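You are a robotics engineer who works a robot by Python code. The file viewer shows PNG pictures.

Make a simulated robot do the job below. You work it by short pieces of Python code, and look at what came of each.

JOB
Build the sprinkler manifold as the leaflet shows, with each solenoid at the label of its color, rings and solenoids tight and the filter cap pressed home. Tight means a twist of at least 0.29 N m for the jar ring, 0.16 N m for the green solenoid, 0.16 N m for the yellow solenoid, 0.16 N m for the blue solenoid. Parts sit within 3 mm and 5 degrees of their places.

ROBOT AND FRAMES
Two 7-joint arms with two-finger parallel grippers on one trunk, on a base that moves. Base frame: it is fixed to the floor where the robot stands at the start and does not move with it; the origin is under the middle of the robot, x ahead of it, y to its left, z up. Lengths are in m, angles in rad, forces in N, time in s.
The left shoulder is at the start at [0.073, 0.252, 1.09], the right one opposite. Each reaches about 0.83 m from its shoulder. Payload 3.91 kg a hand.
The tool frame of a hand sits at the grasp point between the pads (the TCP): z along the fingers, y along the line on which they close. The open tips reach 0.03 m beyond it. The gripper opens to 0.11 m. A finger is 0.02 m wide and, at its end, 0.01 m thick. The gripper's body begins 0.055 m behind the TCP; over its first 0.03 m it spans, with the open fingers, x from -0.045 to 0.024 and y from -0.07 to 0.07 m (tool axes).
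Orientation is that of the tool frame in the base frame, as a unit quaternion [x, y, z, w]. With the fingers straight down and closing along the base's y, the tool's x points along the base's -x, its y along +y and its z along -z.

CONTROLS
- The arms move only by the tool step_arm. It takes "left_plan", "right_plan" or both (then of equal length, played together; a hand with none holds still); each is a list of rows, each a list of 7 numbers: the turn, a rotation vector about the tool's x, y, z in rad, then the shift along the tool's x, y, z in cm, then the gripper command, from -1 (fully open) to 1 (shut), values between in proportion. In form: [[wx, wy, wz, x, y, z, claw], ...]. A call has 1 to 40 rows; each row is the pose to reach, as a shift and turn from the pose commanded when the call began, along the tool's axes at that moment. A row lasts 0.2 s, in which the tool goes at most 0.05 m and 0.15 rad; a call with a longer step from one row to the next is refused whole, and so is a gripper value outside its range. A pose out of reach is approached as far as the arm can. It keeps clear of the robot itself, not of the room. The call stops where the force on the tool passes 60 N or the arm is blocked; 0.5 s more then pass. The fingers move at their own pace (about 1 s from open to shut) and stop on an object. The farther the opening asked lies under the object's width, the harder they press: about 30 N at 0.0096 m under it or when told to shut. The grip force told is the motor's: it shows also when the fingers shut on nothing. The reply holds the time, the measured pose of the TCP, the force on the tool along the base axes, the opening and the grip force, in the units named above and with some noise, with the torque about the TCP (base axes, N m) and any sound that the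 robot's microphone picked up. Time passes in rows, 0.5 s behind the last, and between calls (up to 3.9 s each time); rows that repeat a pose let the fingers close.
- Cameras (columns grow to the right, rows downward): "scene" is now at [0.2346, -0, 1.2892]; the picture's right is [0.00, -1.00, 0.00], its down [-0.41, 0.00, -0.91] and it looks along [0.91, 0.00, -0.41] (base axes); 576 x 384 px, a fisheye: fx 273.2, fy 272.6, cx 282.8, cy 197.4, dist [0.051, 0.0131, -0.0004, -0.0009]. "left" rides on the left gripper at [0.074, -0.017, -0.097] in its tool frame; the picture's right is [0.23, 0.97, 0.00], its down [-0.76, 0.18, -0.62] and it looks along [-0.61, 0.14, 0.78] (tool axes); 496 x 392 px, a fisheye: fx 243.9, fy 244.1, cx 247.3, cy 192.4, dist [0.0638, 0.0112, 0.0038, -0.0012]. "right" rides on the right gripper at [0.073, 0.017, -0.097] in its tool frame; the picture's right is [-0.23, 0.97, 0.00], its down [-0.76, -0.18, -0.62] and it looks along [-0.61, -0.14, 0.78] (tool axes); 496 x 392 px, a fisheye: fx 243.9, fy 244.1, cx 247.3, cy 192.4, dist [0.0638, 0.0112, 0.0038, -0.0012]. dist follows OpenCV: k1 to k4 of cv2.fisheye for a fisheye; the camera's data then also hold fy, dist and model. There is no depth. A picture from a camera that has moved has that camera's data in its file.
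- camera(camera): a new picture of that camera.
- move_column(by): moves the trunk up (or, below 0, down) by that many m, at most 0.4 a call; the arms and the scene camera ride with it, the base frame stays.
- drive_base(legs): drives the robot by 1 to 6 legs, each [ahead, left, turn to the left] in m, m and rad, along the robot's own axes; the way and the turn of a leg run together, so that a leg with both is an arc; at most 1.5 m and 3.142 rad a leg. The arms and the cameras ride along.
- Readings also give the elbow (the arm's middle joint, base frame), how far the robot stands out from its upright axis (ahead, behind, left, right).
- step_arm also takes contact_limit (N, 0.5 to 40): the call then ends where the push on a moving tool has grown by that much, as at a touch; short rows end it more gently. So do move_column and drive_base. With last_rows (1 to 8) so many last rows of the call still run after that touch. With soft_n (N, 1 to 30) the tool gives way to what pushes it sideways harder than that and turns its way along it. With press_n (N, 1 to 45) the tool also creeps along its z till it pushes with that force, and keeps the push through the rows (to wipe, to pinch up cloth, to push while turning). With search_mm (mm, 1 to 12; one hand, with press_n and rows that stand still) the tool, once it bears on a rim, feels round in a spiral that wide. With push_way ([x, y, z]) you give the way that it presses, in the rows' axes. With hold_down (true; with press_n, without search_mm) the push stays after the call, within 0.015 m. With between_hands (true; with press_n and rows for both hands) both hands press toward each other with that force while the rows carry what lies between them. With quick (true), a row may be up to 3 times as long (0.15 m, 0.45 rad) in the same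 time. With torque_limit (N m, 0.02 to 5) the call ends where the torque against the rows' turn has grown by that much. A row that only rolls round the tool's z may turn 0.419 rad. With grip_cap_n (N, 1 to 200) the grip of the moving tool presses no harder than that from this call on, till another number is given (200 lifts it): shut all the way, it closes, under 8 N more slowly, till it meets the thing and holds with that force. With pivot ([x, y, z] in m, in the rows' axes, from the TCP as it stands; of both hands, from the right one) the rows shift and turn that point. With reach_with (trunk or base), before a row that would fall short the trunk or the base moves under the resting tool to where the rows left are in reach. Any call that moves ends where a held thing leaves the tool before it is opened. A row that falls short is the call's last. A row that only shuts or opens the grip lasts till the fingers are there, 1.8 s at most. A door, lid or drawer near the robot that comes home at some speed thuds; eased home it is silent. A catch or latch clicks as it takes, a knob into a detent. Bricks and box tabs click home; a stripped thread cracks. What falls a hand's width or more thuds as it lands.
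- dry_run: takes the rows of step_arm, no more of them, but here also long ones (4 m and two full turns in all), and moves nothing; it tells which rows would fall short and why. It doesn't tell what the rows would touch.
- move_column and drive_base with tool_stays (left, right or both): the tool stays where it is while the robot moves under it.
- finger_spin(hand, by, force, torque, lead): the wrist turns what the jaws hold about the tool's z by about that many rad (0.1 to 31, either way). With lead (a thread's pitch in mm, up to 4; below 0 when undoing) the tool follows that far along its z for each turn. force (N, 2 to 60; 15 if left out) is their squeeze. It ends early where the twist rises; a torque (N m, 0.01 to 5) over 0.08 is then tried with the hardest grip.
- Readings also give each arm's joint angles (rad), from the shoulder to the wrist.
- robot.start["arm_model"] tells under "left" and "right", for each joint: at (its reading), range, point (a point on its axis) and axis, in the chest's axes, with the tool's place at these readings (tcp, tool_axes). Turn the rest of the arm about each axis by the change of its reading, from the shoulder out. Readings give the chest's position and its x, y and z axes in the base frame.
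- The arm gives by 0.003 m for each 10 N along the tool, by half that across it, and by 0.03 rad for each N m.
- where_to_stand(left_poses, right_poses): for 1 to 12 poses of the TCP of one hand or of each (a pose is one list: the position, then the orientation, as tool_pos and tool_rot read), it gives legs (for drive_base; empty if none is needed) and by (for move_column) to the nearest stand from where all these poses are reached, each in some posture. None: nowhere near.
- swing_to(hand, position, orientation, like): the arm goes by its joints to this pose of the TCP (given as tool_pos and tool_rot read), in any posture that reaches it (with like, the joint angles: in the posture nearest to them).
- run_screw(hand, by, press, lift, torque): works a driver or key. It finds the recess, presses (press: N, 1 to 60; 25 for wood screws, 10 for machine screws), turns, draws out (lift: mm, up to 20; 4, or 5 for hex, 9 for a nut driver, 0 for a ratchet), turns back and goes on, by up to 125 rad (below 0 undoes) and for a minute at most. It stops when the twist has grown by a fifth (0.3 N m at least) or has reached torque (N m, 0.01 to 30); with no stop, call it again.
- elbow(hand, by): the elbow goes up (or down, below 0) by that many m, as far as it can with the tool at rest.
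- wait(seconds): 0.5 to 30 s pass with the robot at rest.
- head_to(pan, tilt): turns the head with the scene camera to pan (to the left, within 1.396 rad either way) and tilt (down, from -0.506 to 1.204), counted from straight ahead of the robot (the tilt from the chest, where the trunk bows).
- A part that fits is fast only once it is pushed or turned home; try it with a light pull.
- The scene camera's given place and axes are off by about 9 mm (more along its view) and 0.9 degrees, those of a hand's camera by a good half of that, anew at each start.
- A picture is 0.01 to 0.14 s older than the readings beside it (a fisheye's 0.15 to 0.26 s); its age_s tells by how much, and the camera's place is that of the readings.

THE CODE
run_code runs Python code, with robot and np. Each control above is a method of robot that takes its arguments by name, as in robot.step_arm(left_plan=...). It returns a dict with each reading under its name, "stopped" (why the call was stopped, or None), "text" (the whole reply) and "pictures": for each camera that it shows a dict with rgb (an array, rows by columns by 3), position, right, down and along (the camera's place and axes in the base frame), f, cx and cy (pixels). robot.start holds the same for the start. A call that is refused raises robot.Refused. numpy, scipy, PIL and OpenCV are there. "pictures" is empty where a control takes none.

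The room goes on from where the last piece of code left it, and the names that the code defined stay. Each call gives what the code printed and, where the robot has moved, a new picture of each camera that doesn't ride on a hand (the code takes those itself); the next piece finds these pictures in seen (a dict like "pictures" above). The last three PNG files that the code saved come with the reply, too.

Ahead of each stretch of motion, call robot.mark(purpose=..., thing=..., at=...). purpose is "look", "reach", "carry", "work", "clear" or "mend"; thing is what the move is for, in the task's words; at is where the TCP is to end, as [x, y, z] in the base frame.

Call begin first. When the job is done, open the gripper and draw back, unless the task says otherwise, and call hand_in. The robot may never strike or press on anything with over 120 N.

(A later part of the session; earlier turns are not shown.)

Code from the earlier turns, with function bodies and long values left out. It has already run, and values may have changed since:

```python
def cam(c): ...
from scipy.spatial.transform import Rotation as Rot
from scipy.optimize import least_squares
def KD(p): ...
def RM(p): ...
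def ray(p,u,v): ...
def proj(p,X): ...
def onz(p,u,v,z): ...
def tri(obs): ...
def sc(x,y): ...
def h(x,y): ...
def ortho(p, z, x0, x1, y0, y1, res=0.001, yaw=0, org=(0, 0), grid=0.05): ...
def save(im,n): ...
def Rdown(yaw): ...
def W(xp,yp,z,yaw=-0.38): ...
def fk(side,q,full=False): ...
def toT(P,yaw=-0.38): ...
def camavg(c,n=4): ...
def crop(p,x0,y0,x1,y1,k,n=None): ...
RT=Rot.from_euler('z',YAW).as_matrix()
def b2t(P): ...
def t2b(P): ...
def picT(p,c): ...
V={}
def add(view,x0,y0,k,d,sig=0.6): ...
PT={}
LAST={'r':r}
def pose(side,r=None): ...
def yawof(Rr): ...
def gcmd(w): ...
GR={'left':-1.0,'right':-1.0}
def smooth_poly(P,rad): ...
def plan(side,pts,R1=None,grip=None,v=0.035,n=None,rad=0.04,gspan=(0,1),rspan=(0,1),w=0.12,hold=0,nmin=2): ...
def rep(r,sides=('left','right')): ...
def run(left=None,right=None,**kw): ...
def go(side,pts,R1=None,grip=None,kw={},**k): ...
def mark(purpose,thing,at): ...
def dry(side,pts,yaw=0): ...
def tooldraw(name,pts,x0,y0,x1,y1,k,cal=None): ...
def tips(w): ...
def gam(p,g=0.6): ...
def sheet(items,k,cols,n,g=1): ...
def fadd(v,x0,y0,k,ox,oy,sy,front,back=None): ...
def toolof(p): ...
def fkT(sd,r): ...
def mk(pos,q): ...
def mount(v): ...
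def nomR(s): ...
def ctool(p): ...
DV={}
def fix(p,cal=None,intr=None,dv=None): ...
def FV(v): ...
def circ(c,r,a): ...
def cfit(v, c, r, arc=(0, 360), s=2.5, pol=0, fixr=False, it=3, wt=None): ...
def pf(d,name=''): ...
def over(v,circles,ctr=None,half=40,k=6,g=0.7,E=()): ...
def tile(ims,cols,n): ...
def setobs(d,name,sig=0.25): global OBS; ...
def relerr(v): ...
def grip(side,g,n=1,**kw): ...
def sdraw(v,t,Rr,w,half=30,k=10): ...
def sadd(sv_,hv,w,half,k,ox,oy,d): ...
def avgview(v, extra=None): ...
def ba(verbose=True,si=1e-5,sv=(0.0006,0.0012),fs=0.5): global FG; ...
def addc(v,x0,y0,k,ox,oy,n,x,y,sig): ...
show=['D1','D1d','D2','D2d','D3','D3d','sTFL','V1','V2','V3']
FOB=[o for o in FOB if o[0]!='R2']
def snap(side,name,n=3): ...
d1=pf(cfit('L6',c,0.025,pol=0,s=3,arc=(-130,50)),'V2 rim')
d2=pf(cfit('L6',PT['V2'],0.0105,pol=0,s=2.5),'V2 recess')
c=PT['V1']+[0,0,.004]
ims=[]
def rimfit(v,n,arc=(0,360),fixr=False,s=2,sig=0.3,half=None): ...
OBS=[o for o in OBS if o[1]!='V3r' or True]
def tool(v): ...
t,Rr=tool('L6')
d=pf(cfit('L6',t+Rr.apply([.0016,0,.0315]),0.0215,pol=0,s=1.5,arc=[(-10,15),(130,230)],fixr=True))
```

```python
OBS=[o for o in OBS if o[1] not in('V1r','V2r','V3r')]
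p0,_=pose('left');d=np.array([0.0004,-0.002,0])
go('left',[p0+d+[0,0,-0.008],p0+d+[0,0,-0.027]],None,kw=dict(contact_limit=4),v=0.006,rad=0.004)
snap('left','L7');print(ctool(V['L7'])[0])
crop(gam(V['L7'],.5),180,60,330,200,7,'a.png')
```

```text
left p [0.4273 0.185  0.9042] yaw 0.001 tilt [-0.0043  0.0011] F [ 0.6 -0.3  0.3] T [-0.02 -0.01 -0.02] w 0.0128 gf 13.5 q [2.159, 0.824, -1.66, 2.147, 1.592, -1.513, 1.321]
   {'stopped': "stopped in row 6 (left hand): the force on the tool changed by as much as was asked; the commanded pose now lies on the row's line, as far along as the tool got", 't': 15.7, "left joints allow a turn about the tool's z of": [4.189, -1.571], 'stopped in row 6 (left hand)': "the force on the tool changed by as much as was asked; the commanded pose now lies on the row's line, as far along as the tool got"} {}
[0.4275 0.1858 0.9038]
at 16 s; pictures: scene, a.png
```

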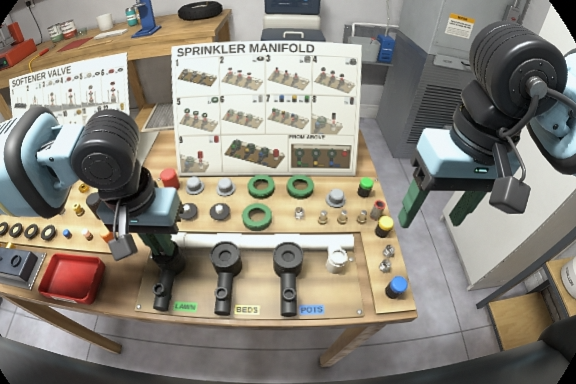

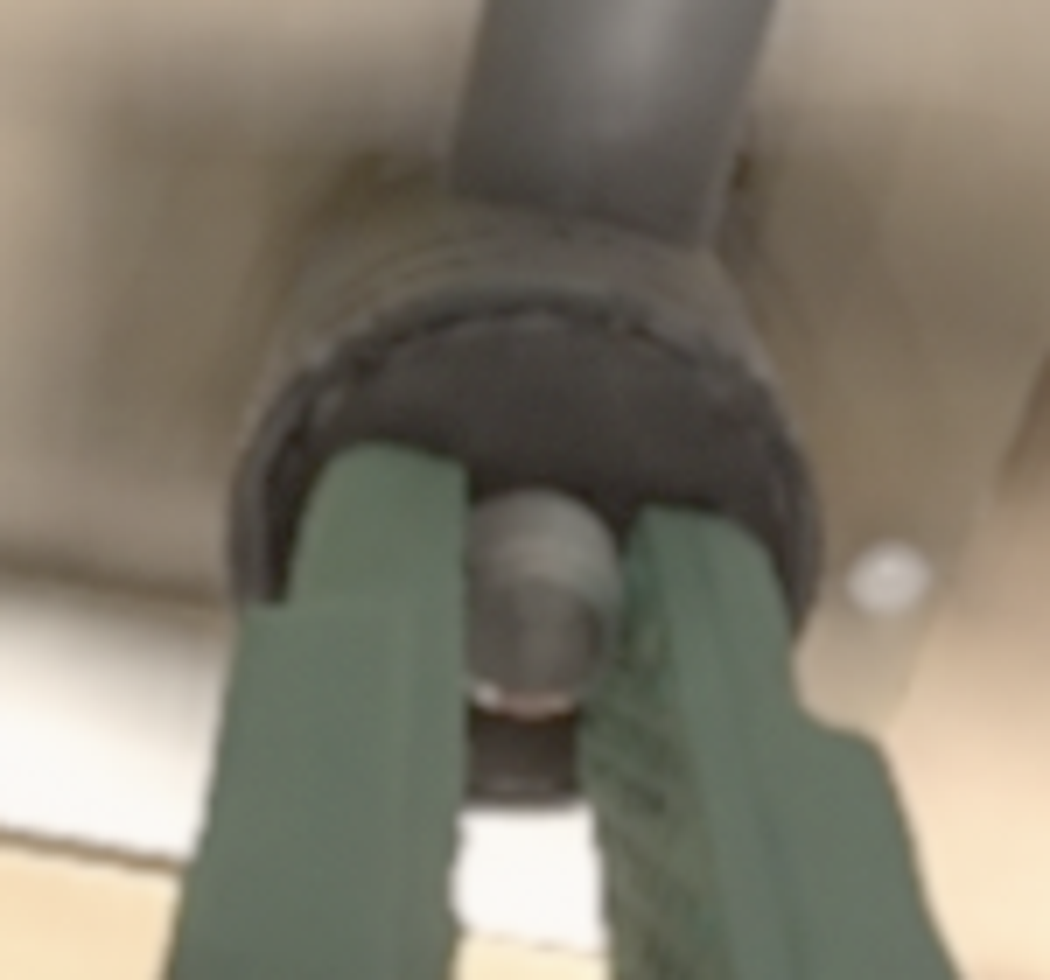

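```python
crop(gam(V['L7'],.7),0,0,496,280,3,'b.png')
t,Rr=ctool(V['L7'])
v2=np.array([0.4252,0.0803,0.8655])
i1=over('L6',[(v2,0.0105),(v2-[0,0,.005],0.0105),(v2,0.0227),(v2+[0,0,.004],0.0227),(v2+[0,0,.004],0.025)],half=38,k=10,g=.8)
v1=np.array([0.4256,0.1855,0.869])
V['L7b']=camavg('left',10);V['L7']['rgb']=V['L7b']['rgb'];del V['L7b']
p=V['L7'];old=p['rgb'];p['rgb']=np.clip(old.astype(float)*2.5,0,255).astype(np.uint8)
i2=over('L7',[(v1,0.0227),(v1,0.025),(t+Rr.apply([.0017,0,.0315]),0.0215)],half=47,k=8,g=.8);p['rgb']=old
tile([i1,i2],2,'a.png')
```

```text
at 16 s; pictures: b.png, a.png
```

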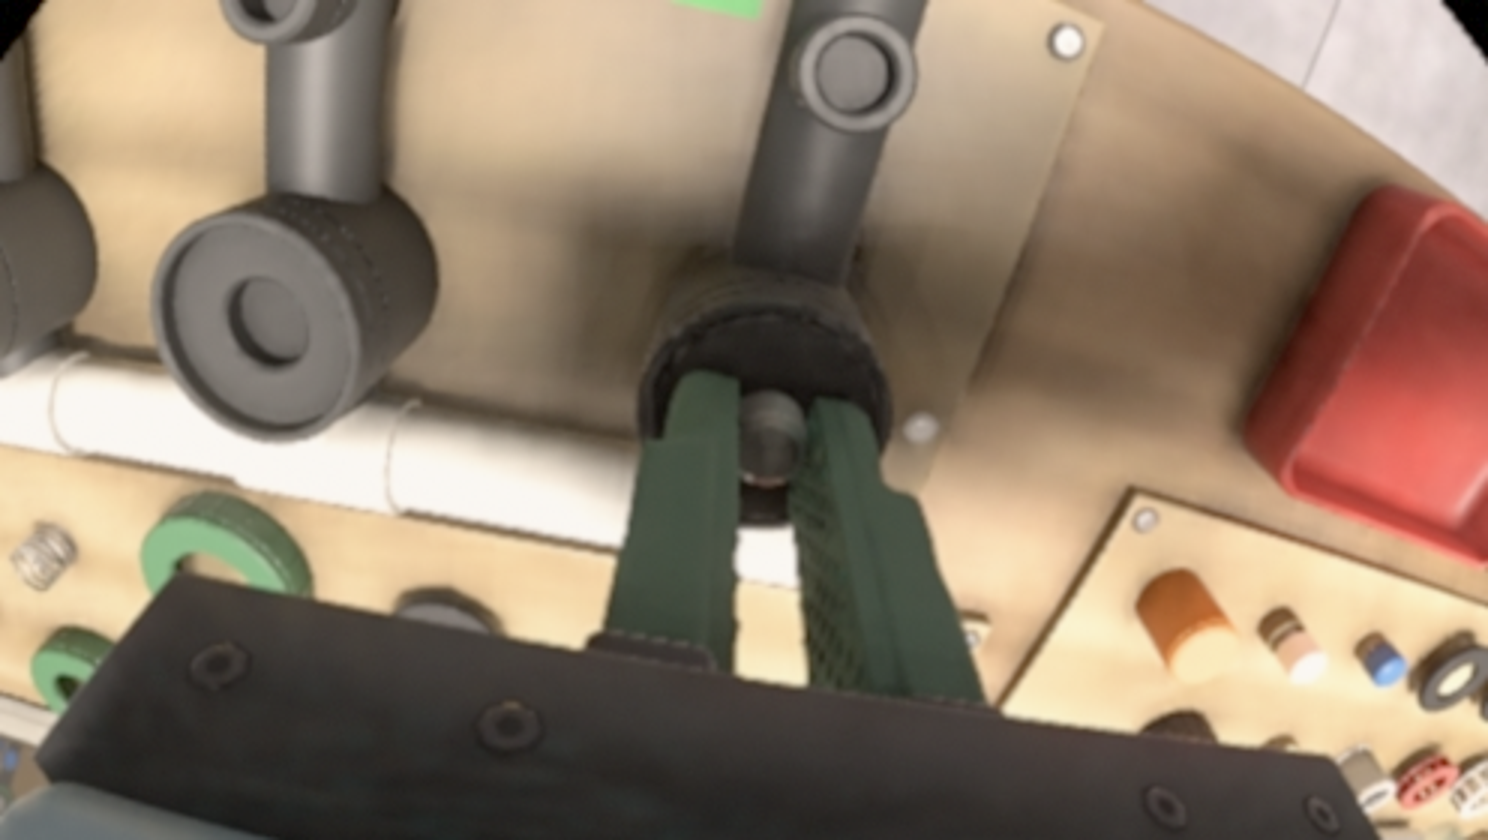

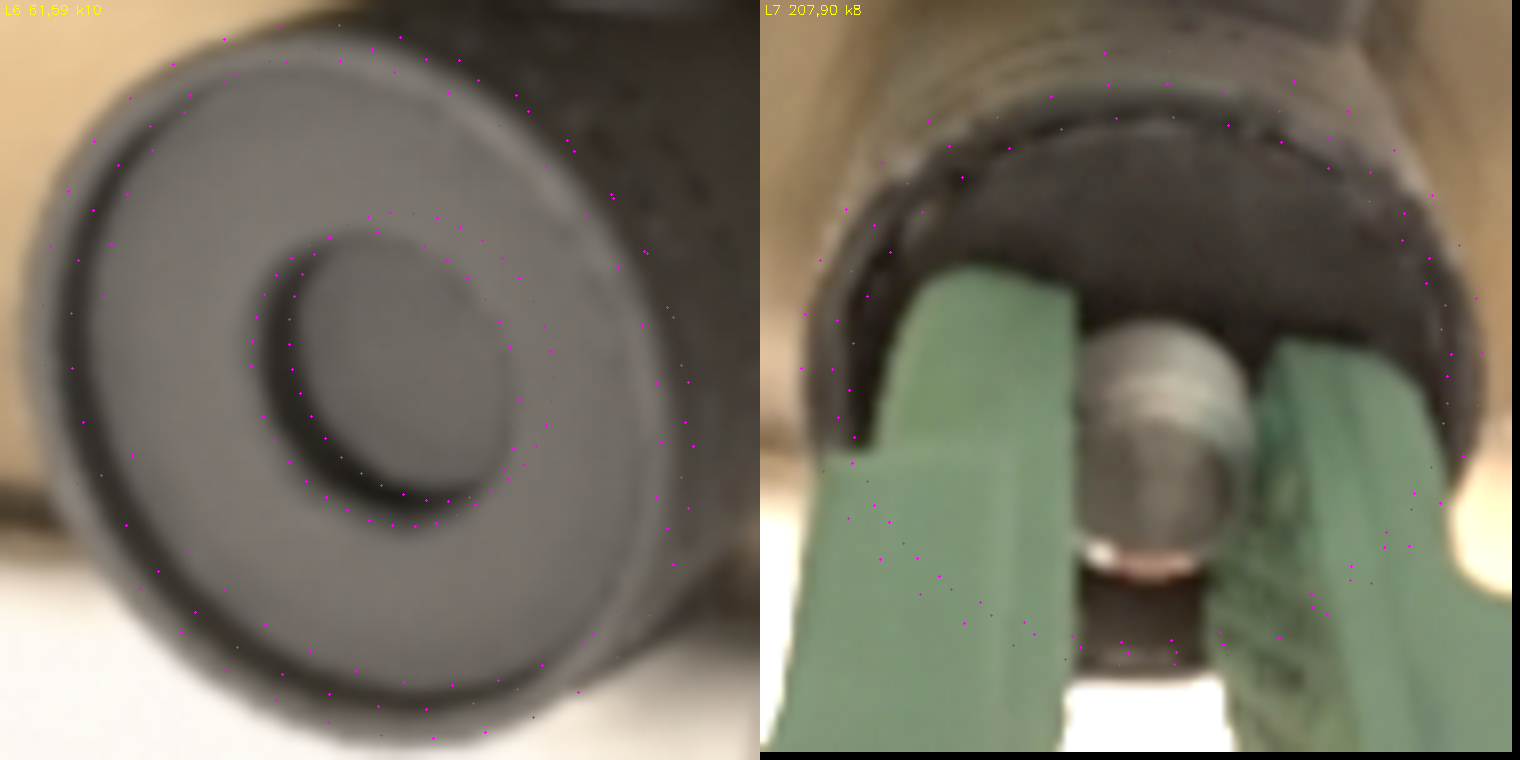

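```python
add('L7',0,0,3,dict(sBFL=(1066,42),sBBL=(920,427),sO1=(1146,519),O1=(856,73)),0.4)
EST={}
def pose(side,r=None):
    r=r or LAST['r']
    return b2t(r[side+'_tool_pos']),Rot.from_matrix(RT.T)*Rot.from_quat(r[side+'_tool_rot'])
def release(side,w): 
    r=grip(side,gcmd(w));return r
def off(side,v): return tool(v)[0]-V[v]['tool'][0]   # best estimate minus reading, valid until the arm moves
def hop(side,to,zs,yaw=0,grip=None,o=np.zeros(3),pre=None,post=None,rad=0.03,v=0.03,via=[],kw={},**k):
    # up, across at height zs, straight down to 'to'
    p0,_=pose(side);to=np.asarray(to,float)-o
    pts=[[p0[0],p0[1],max(zs,p0[2])]]+[np.asarray(x)-o for x in via]+[[to[0],to[1],max(zs,to[2])],to]
    pts=[x for i,x in enumerate(pts) if np.linalg.norm(np.asarray(x)-(p0 if i==0 else pts[i-1]))>0.002 or i==len(pts)-1]
    if pre is not None: GR[side]=pre
    rows=plan(side,pts,yaw,grip,rad=rad,v=v,**{'gspan':(0.2,0.75),'rspan':(0.15,0.8),**k})
    if pre is not None: rows=[[0,0,0,0,0,0,pre]]+rows
    if post is not None: rows=rows+[rows[-1][:6]+[post]]
    return run(**{side:rows},**kw)
mark('clear','diaphragm',pose('left')[0]);release('left',0.022)
tg=[0.5424,0.178,0.8712]
mark('reach','diaphragm',tg)
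hop('left',tg,0.935,0,gcmd(0.028))
snap('left','L8');t,Rr=tool('L8');print(t)
d=pf(cfit('L8',PT['D2d'],0.0215,pol=1,s=4,arc=[(-30,30),(130,230)],fixr=True));print(Rr.inv().apply(d['c']-t))
snap('scene','S5')
tile([over('L8',[(d['c'],d['r'])],half=60,k=6,g=0.5,E=[d['E']]),np.array(crop(gam(V['S5'],.6),135,222,255,312,8))],2,'a.png')
```

```text
left p [0.4266 0.1841 0.9046] yaw 0.001 tilt [-0.0043  0.0011] F [-0.3 -0.3 -0.4] T [-0.02  0.07  0.  ] w 0.0219 gf 0.0 q [2.159, 0.822, -1.66, 2.15, 1.59, -1.513, 1.325]
   {'stopped': None, 't': 16.3, "left joints allow a turn about the tool's z of": [4.189, -1.571]} {'left_mean force': [0.52, -0.01, 0.02], 'right_mean force': [-0.06, -0.12, -0.2]}
left p [0.5424 0.1784 0.8716] yaw -0.008 tilt [ 0.0008 -0.0039] F [0.6 0.3 0.5] T [0.01 0.02 0.01] w 0.0283 gf 0.0 q [2.049, 0.641, -1.646, 1.665, 1.534, -1.475, 1.021]
   {'stopped': None, 't': 18.4, "left joints allow a turn about the tool's z of": [4.014, -1.92]} {}
[0.5422 0.1784 0.8714]
 L8 c [0.5418 0.1762 0.8359] r 21.50 rms 0.50 n 20/32
[ 0.0004 -0.0021  0.0355]
at 18 s; pictures: scene, a.png
```

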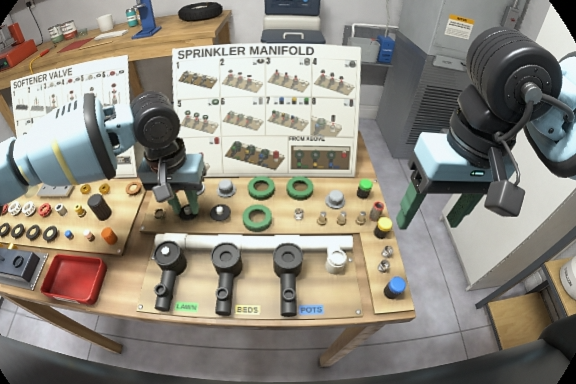

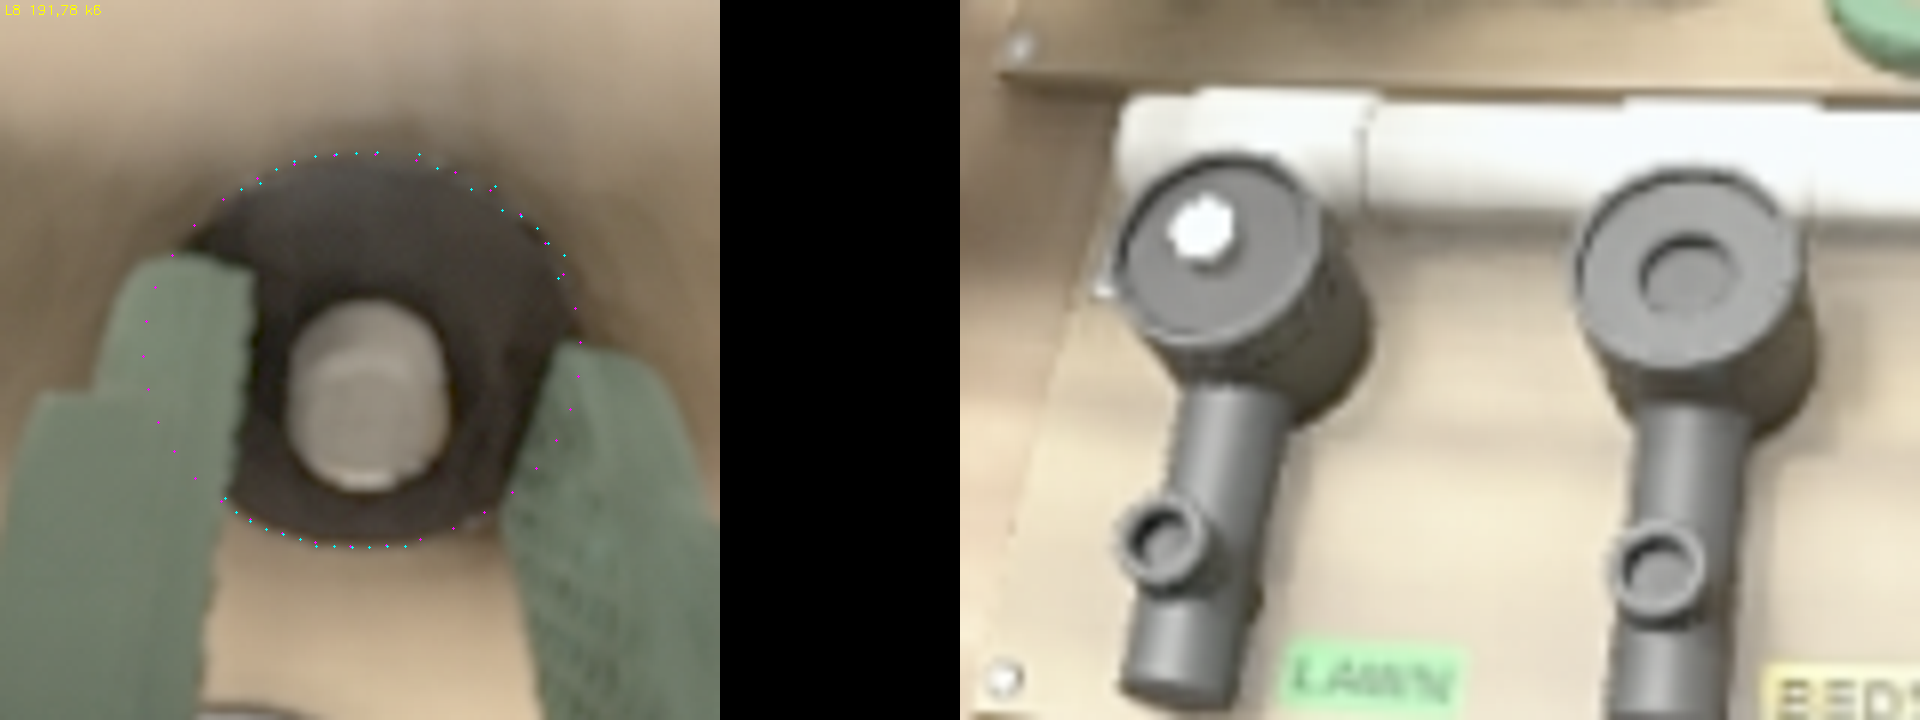

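```python
def shut(side,d=(0,0,0),g=1.0,**kw):
    p0,R0_=pose(side);s=[float(x) for x in R0_.inv().apply(d)*100]
    rows=[[0,0,0,*s,g]]*(1 if not any(d) else 2)
    return run(**{side:rows},**kw)
shut('left',(0,-0.0018,-0.001))
zD=pose('left')[0][2]
VC={1:np.array([0.4256,0.1855]),2:np.array([0.4256,0.0805]),3:np.array([0.4258,-0.0244])}
mark('carry','diaphragm',[*VC[2],0.905])
hop('left',[0.426,0.0805,0.925],0.932,0)
snap('left','L9');print(ctool(V['L9'])[0])
crop(gam(V['L9'],.7),0,0,496,280,3,'a.png')
```

```text
left p [0.5414 0.1775 0.8708] yaw -0.008 tilt [ 0.0008 -0.0039] F [-0.  -0.1 -0.3] T [-0.01  0.03 -0.02] w 0.0138 gf 1.5 q [2.046, 0.635, -1.646, 1.663, 1.532, -1.473, 1.025]
   {'stopped': None, 't': 19.3, "left joints allow a turn about the tool's z of": [4.014, -1.92]} {}
left p [0.4269 0.0799 0.9256] yaw 0.001 tilt [-0.002  -0.0004] F [-0.5 -0.3 -0.1] T [ 0.04 -0.01 -0.03] w 0.0125 gf 13.5 q [2.154, 0.499, -1.597, 2.014, 1.627, -1.55, 1.517]
   {'stopped': None, 't': 21.6, "left joints allow a turn about the tool's z of": [4.363, -1.396]} {}
[0.4272 0.0796 0.9255]
at 22 s; pictures: scene, a.png
```

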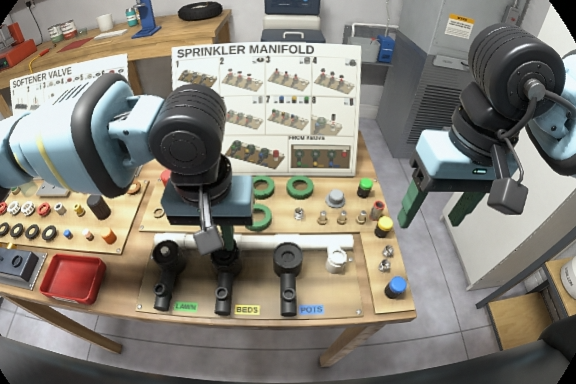

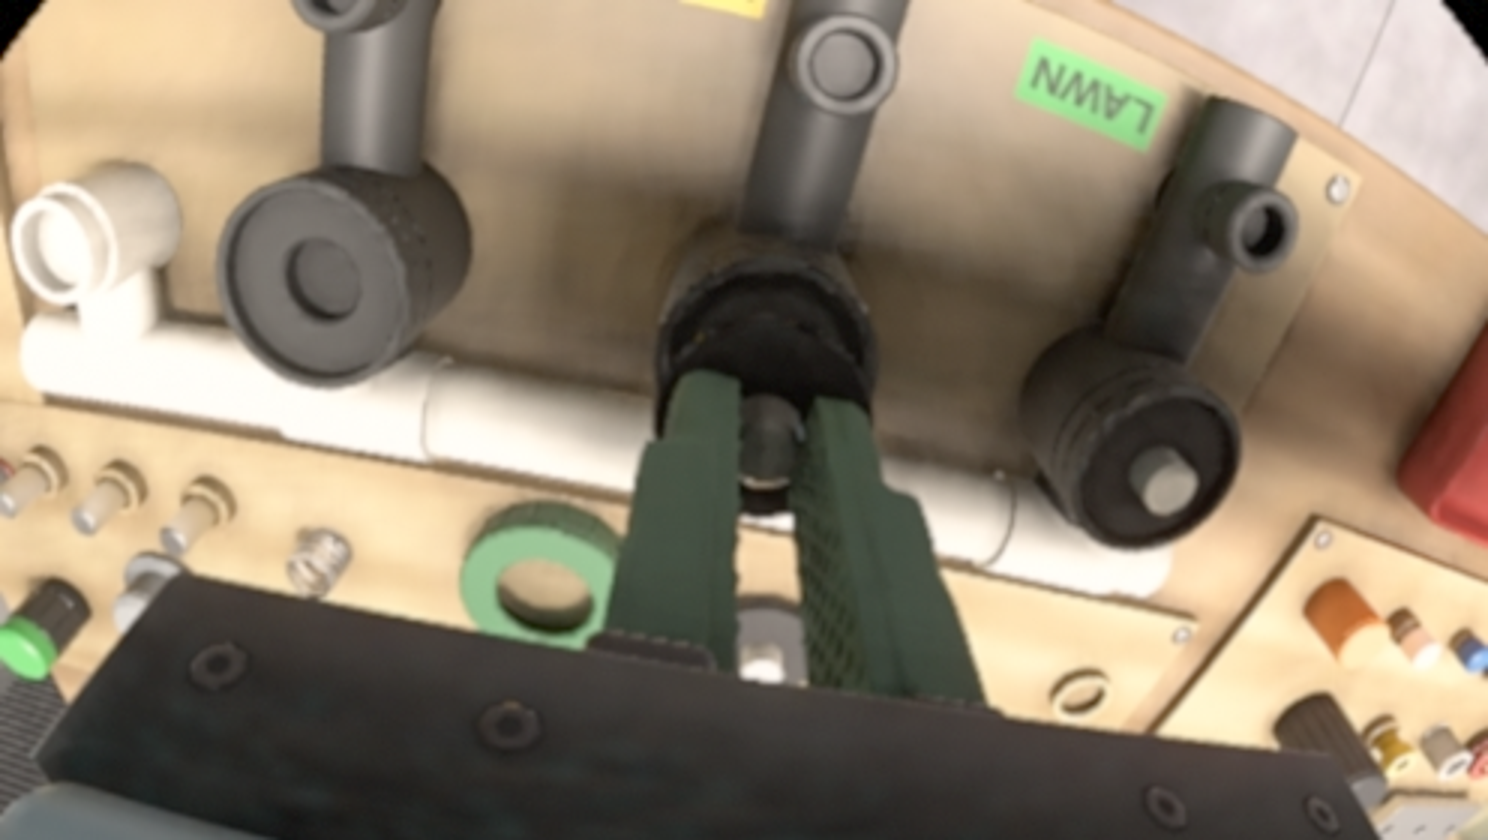

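```python
add('L9',0,0,3,dict(sBFL=(1338,188),sTFL=(1181,636),sO1=(1322,540),O2=(843,65),O1=(1260,226),V3=(324,280),P1=(174,542),P2=(87,518),P3=(9,503),grn=(22,652),G1=(545,591)),0.5)
ba([])
ims=[]
for v,n in(('L7','O1'),('L9','O1'),('L9','O2'),('R2','O3')):
    d=pf(cfit(v,PT[n],0.0073,pol=1,s=2),n);setobs(d,n,.25);ims.append(over(v,[(d['c'],d['r'])],half=25,k=8,E=[d['E']]))
for v,n in(('L7','V2'),('L9','V3')):
    d=pf(cfit(v,PT[n],0.0105,pol=1,s=2),n);setobs(d,n,.4);ims.append(over(v,[(d['c'],d['r'])],half=25,k=8,E=[d['E']]))
ba(['V1','V2','V3','O1','O2','O3','D3d','F'])
for v in('L7','L9'): print(v,tool(v)[0],tool(v)[1].apply([0,0,1]))
def inhand(v,loc,r,**k):
    t,Rr=tool(v);d=cfit(v,t+Rr.apply(loc),r,**k);d['loc']=Rr.inv().apply(d['c']-t);pf(d,'in hand %s'%d['loc']);return d
for v,z in(('L7',.0315),('L9',.034)):
    d=inhand(v,[.001,0,z],0.0215,pol=1,s=3,arc=(-15,15),fixr=True)
    t,Rr=tool(v);ims.append(over(v,[(t+Rr.apply([.001,0,z]),0.0215),(t+Rr.apply([.001,0,z-.0115]),0.0072)],half=50,k=4,g=.4))
tile(ims,4,'a.png')
```

```text
scene [  7.3   3.6 -12.6  -4.7  18.1  -1.6] +- [1.1 1.2 1.  2.2 2.1 1.5] int [-0. -0. -0.]
left [-4.3  6.8  8.3 -4.6  2.3 -1.6] +- [0.3 0.6 0.9 2.  1.8 1.4] int [ 0. -0. -0.]
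right [  1.2   0.9  11.1 -14.2  -8.1   1.5] +- [0.3 0.6 0.9 2.1 1.7 1.4] int [ 0.  0. -0.]
cost 108.8 base [ 0.0016  0.0001 -0.    ] finger [0.0094 0.0005 0.0294 0.0203]
rms {'L0': 0.34, 'L1': 0.31, 'L2': 0.19, 'L3': 0.15, 'L4': 0.2, 'L6': 0.15, 'L7': 0.15, 'L9': 0.28, 'R0': 0.39, 'R1': 0.25, 'R2': 0.23, 'S0': 0.33, 'S1': 0.24, 'S3': 0.28}
finger rms 0.5350191828404323 0.26045109492019186 touch [0.9406]
O1 L7 c [0.3601 0.1857 0.861 ] r 7.56 rms 0.14 n 72/72
O1 L9 c [0.3604 0.1869 0.861 ] r 6.51 rms 0.12 n 68/72
O2 L9 c [0.3605 0.0809 0.8609] r 7.49 rms 0.15 n 72/72
O3 R2 c [ 0.3609 -0.0237  0.8613] r 6.60 rms 0.15 n 72/72
V2 L7 c [0.4249 0.0807 0.8653] r 10.04 rms 0.18 n 60/72
V3 L9 c [ 0.4258 -0.0243  0.8638] r 10.21 rms 0.24 n 63/72
scene [  7.2   3.5 -12.5  -4.9  18.2  -1.4] +- [1.1 1.2 0.9 2.2 2.1 1.5] int [-0. -0. -0.]
left [-4.4  6.7  8.5 -5.1  2.7 -1.8] +- [0.3 0.6 0.9 2.  1.8 1.4] int [ 0. -0. -0.]
right [  1.2   0.8  11.1 -14.3  -7.9   1.5] +- [0.3 0.6 0.9 2.1 1.7 1.4] int [ 0.  0. -0.]
cost 110.1 base [0.0016 0.0001 0.0003] finger [0.0094 0.0005 0.0294 0.0197]
rms {'L0': 0.34, 'L1': 0.31, 'L2': 0.18, 'L3': 0.15, 'L4': 0.2, 'L6': 0.15, 'L7': 0.15, 'L9': 0.27, 'R0': 0.42, 'R1': 0.27, 'R2': 0.23, 'S0': 0.33, 'S1': 0.24, 'S3': 0.28}
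finger rms 0.534600541968552 0.2444623312777134 touch [0.9527]
D3d [0.542  0.1094 0.8363] [0.6 0.4 1.2]
F [ 0.4228 -0.1104  0.8641] [0.8 0.6 1.6]
O1 [0.3603 0.1855 0.8621] [0.5 0.4 1.2]
O2 [0.3605 0.0806 0.8613] [0.5 0.4 1.5]
O3 [ 0.3607 -0.0242  0.8616] [0.6 0.7 1.5]
V1 [0.4253 0.1854 0.8649] [0.5 0.4 1.3]
V2 [0.4253 0.0806 0.8651] [0.5 0.4 1.2]
V3 [ 0.4257 -0.0241  0.8641] [0.6 0.4 1.2]
L7 [0.4264 0.1856 0.9035] [-0.0068 -0.     -1.    ]
L9 [0.4282 0.0802 0.9263] [-0.0026 -0.0009 -1.    ]
Traceback (most recent call last):
  File "code36", line 14, in <module>
    d=inhand(v,[.001,0,z],0.0215,pol=1,s=3,arc=(-15,15),fixr=True)
  File "code36", line 12, in inhand
    t,Rr=tool(v);d=cfit(v,t+Rr.apply(loc),r,**k);d['loc']=Rr.inv().apply(d['c']-t);pf(d,'in hand %s'%d['loc']);return d
                   ~~~~^^^^^^^^^^^^^^^^^^^^^^^^^
  File "code22", line 23, in cfit
    so=least_squares(f,[c[0],c[1],r],loss='cauchy',f_scale=0.25,x_scale=1e-3)
  File "code22", line 22, in f
    an=np.arctan2(P[:,1]-x[1],P[:,0]-x[0]);return ((proj(p,circ([x[0],x[1],c[2]],r if fixr else x[2],an))-E)*NN).sum(1)
                  ~^^^^^
IndexError: too many indices for array: array is 1-dimensional, but 2 were indexed
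at 22 s; pictures: none, as the robot has not moved
```

```python
def lower(side,d,dz,lim=4,first=0.006,v=0.006,R1=None,**kw):
    p0,_=pose(side);d=np.array([d[0],d[1],0.])
    return go(side,[p0+d+[0,0,-first],p0+d+[0,0,-dz]],R1,kw=dict(contact_limit=lim,**kw),v=v,rad=0.003)
lower('left',(-0.0027,0.0004),0.025)
snap('left','L10');print(ctool(V['L10'])[0])
def bright(v,x0,y0,x1,y1,k,gain=2.5,g=.8):
    p=dict(V[v]);p['rgb']=np.clip(p['rgb'].astype(float)*gain,0,255).astype(np.uint8);return np.array(crop(gam(p,g),x0,y0,x1,y1,k))
tile([bright('L7',200,85,310,190,7),bright('L10',200,85,310,190,7)],2,'a.png')
```

```text
left p [0.4251 0.0788 0.9063] yaw 0.001 tilt [ 0.0004 -0.002 ] F [0.1 0.4 1.2] T [ 0.03 -0.05 -0.02] w 0.0125 gf 13.9 q [2.121, 0.499, -1.618, 2.025, 1.585, -1.531, 1.527]
   {'stopped': "stopped in row 6 (left hand): the force on the tool changed by as much as was asked; the commanded pose now lies on the row's line, as far along as the tool got", 't': 23.4, "left joints allow a turn about the tool's z of": [4.538, -1.396], 'stopped in row 6 (left hand)': "the force on the tool changed by as much as was asked; the commanded pose now lies on the row's line, as far along as the tool got"} {}
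[0.4254 0.0791 0.9067]
at 23 s; pictures: scene, a.png
```

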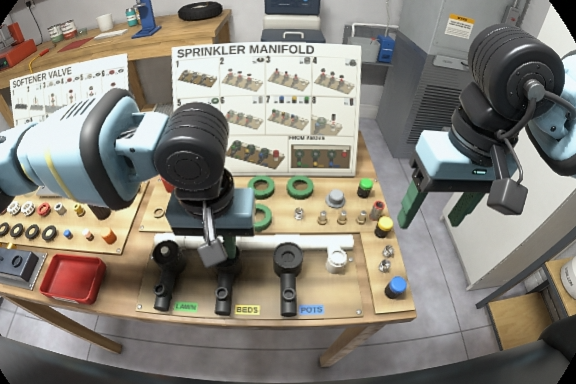

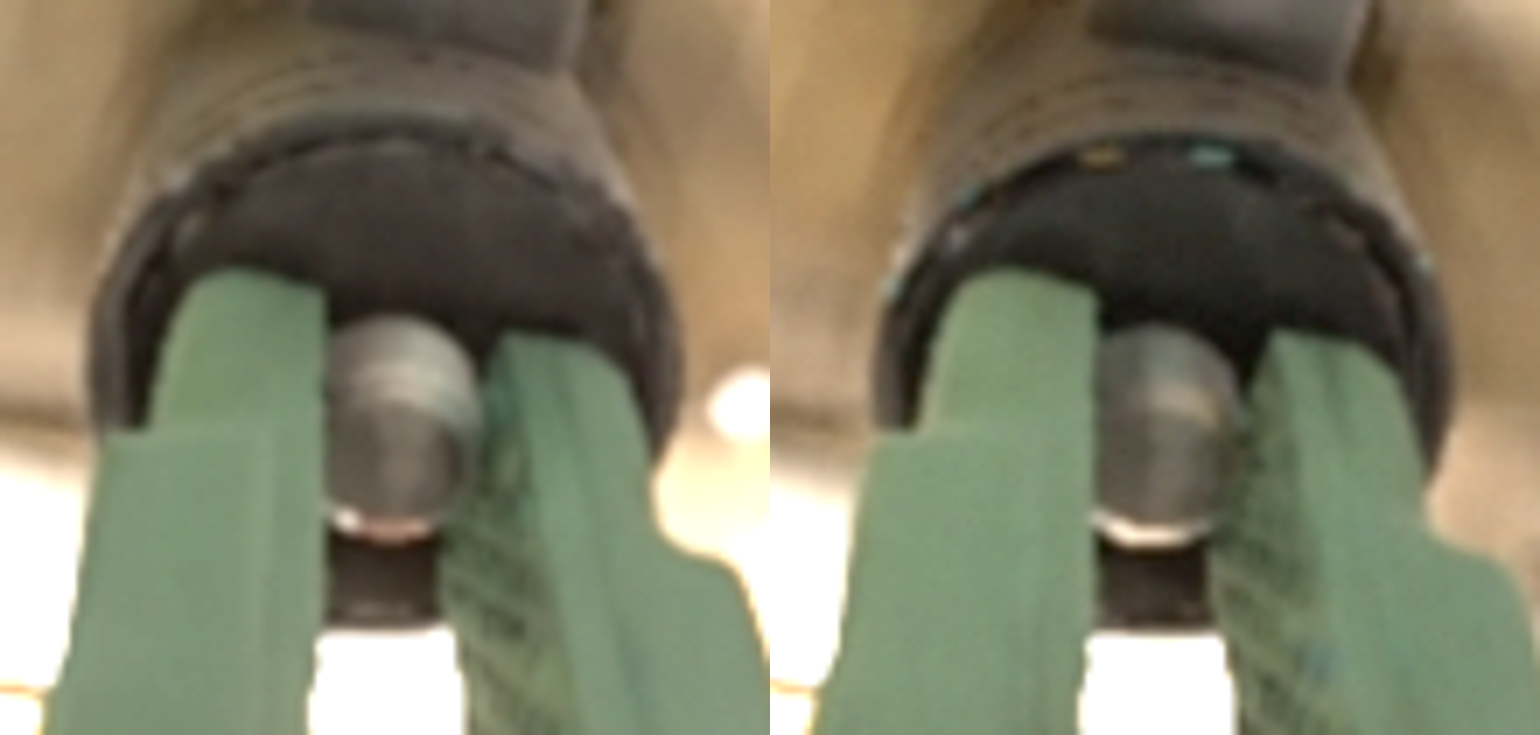

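```python
def shut(side,d=(0,0,0),g=1.0,**kw):
    p0,R0_=pose(side);s=[float(x) for x in R0_.inv().apply(d)*100]
    rows=([[0,0,0,*s,GR[side]]] if any(d) else [])+[[0,0,0,*s,g]]
    return run(**{side:rows},**kw)
mark('clear','diaphragm',pose('left')[0]);release('left',0.022)
tg=[0.5422,0.1092,0.871]
mark('reach','diaphragm',tg)
hop('left',tg,0.935,0,gcmd(0.028),post=1.0)
snap('left','L11');zD=ctool(V['L11'])[0][2];print(ctool(V['L11'])[0])
assert 0.0115<LAST['r']['left_grip_width']<0.0145 and LAST['r']['left_gripper_force']>8
mark('carry','diaphragm',[*VC[3],0.906])
hop('left',[0.4255,-0.0244,0.925],0.932,0)
snap('left','L12');print(ctool(V['L12'])[0])
crop(gam(V['L12'],.7),0,0,496,280,3,'a.png')
tile([bright('L10',200,85,310,190,7),bright('L12',200,85,310,190,7)],2,'b.png')
```

```text
left p [0.4251 0.0788 0.9062] yaw 0.001 tilt [ 0.0004 -0.002 ] F [-1.3  0.2 -0.5] T [0. 0. 0.] w 0.0216 gf 0.1 q [2.121, 0.499, -1.618, 2.025, 1.585, -1.531, 1.527]
   {'stopped': None, 't': 24.1, "left joints allow a turn about the tool's z of": [4.538, -1.396]} {'left_mean force': [0.34, -0.17, 0.27], 'right_mean force': [-0.23, -0.07, -0.13]}
left p [0.5413 0.1106 0.8725] yaw -0.001 tilt [-0.0015 -0.0024] F [ 0.8 -1.1  0.9] T [-0.02 -0.02  0.  ] w 0.0129 gf 13.9 q [2.061, 0.471, -1.646, 1.602, 1.545, -1.482, 1.134]
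   {'stopped': None, 't': 27.4, "left joints allow a turn about the tool's z of": [4.014, -1.745]} {}
[0.541  0.1109 0.8719]
left p [ 0.4259 -0.0246  0.9224] yaw 0.003 tilt [-0.0004  0.002 ] F [-0.7  0.5  0.4] T [-0.03 -0.03 -0.05] w 0.0129 gf 13.8 q [2.149, 0.183, -1.595, 1.791, 1.623, -1.546, 1.607]
   {'stopped': None, 't': 30.1, "left joints allow a turn about the tool's z of": [4.538, -1.396]} {}
[ 0.4256 -0.0246  0.9229]
at 30 s; pictures: scene, a.png, b.png
```

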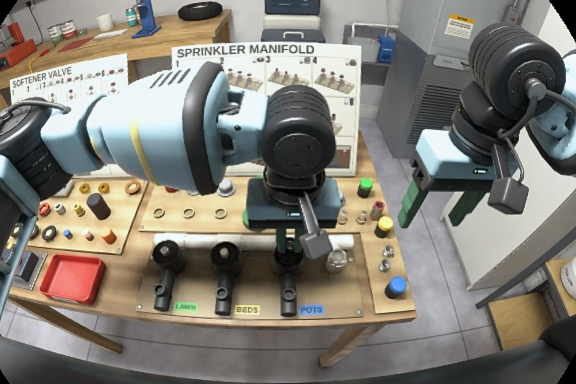

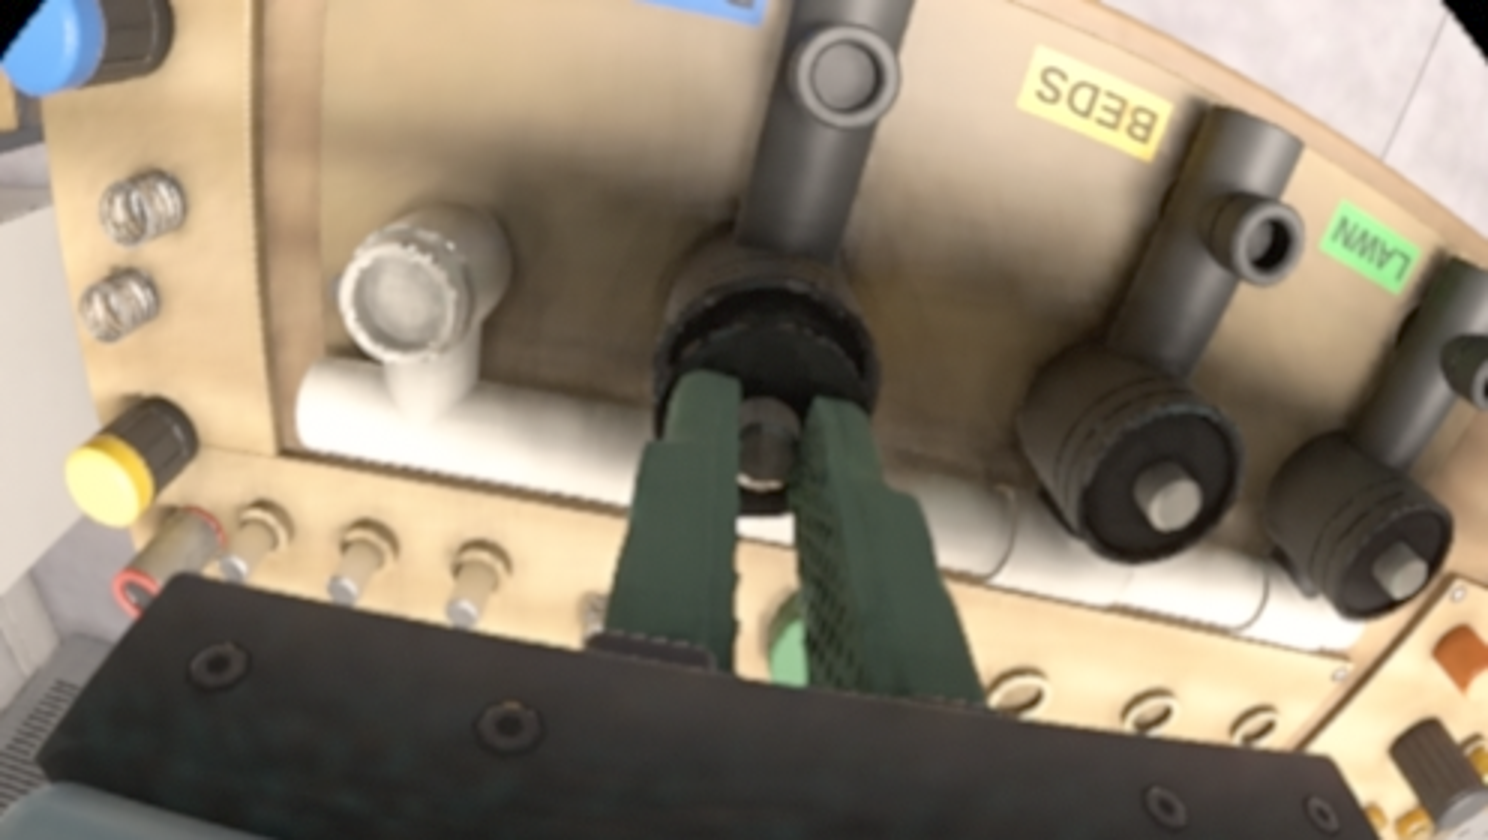

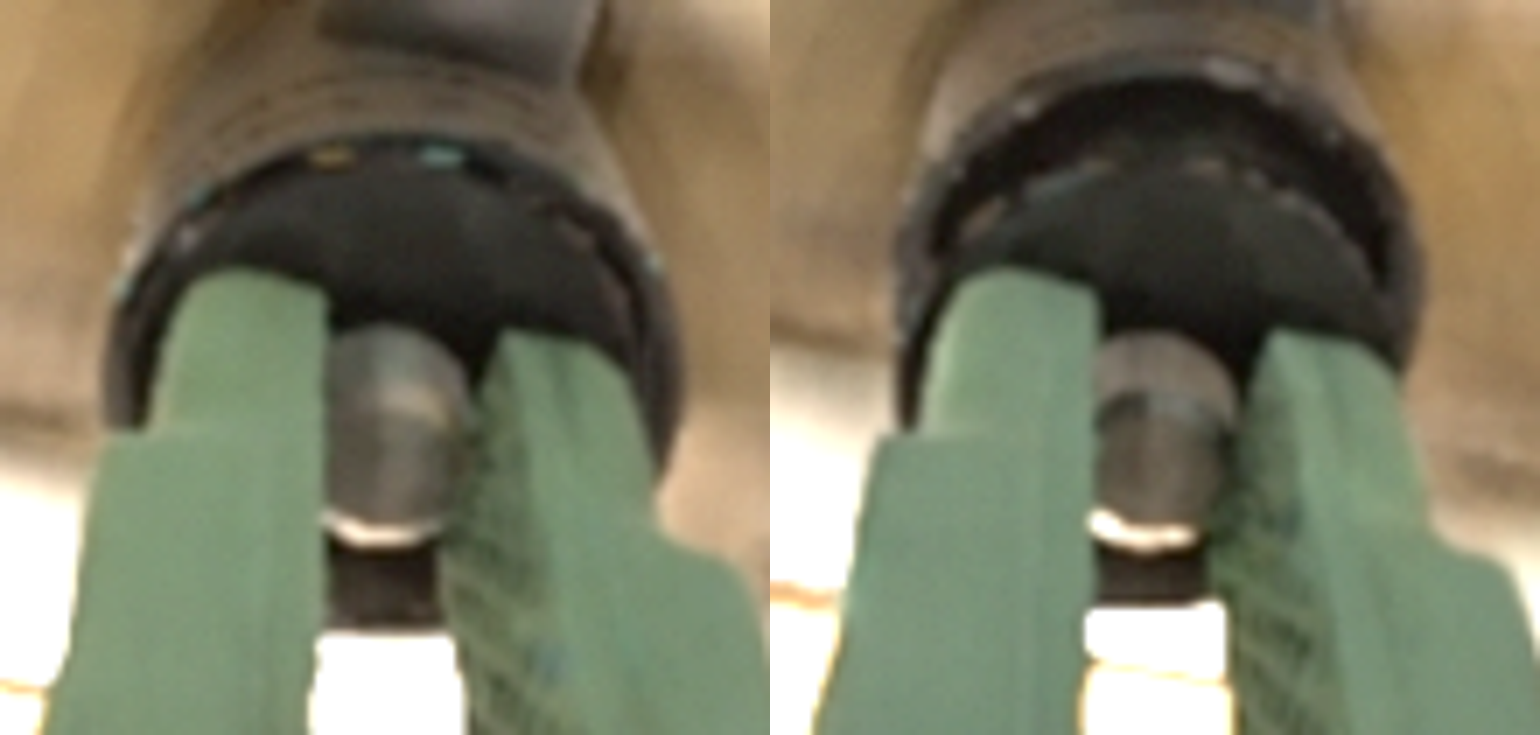

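```python
def pnp(v,sv=(0.001,0.002)):
    ob=[o for o in OBS if o[0]==v and o[1] in PT]
    X=np.array([PT[o[1]] for o in ob]);uv=np.array([o[2:4] for o in ob]);s=np.array([o[4] for o in ob])
    f=lambda x: np.concatenate([((proj(fix(V[v],dv=x),X)-uv)/s[:,None]).ravel(),x/([sv[0]]*3+[sv[1]]*3)])
    so=least_squares(f,np.zeros(6),loss='soft_l1',f_scale=2,x_scale=1e-3);DV[v]=so.x
    res=proj(FV(v),X)-uv
    print(v,'dv',np.round(so.x*1e3,1),'res',{o[1]:np.round(e,1).tolist() for o,e in zip(ob,res)})
    t,Rr=tool(v);print('  tool',t,'z',Rr.apply([0,0,1]),'yaw %.3f'%yawof(Rr));return t,Rr
def ports(v,ns):
    for n in ns:
        d=cfit(v,PT[n],0.0072,pol=1,s=3.5);pf(d,n)
        if d['n']>50: setobs(d,n,.25)
ports('L12',['O3','O2'])
add('L12',0,0,3,dict(sTFL=(1340,675),sO1=(1457,594),P1=(463,611),P2=(344,587),P3=(233,567),yel=(98,485),F=(392,297),K1=(1404,577),K2=(1169,506)),0.5)
add('L9',0,0,3,dict(K1=(1167,488)),.5)
t,Rr=pnp('L12')
```

```text
O3 L12 c [ 0.3603 -0.0236  0.8616] r 7.47 rms 0.14 n 72/72
O2 L12 c [0.3601 0.0832 0.8613] r 7.18 rms 0.29 n 63/72
L12 dv [-0.  -0.7 -1.6 -0.1 -2.6 -0.4] res {'O3': [0.5, 0.1], 'O2': [-0.5, -0.3], 'sTFL': [-0.2, 0.4], 'sO1': [0.5, 0.5], 'P1': [-1.0, 1.2], 'P2': [-0.6, 0.2], 'P3': [0.7, -0.4], 'yel': [1.2, 0.6], 'F': [-0.9, -0.8]}
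  tool [ 0.4258 -0.0253  0.9215] z [ 0.0021  0.0014 -1.    ] yaw 0.001
at 30 s; pictures: none, as the robot has not moved
```

```python
lower('left',(-0.0010,0.0007),0.020,first=0.004)
snap('left','L13');print(ctool(V['L13'])[0])
tile([bright('L10',200,85,310,190,7),bright('L13',200,85,310,190,7)],2,'a.png')
crop(V['L13'],0,0,200,230,6,'b.png')
```

```text
left p [ 0.4244 -0.0263  0.9076] yaw 0.001 tilt [-0.0004  0.002 ] F [-0.6  0.5 -0.2] T [ 0.04  0.01 -0.03] w 0.0129 gf 14.1 q [2.122, 0.183, -1.613, 1.794, 1.593, -1.529, 1.611]
   {'stopped': "stopped in row 5 (left hand): the force on the tool changed by as much as was asked; the commanded pose now lies on the row's line, as far along as the tool got", 't': 31.7, "left joints allow a turn about the tool's z of": [4.538, -1.396], 'stopped in row 5 (left hand)': "the force on the tool changed by as much as was asked; the commanded pose now lies on the row's line, as far along as the tool got"} {}
[ 0.4245 -0.0258  0.9072]
at 32 s; pictures: scene, a.png, b.png
```

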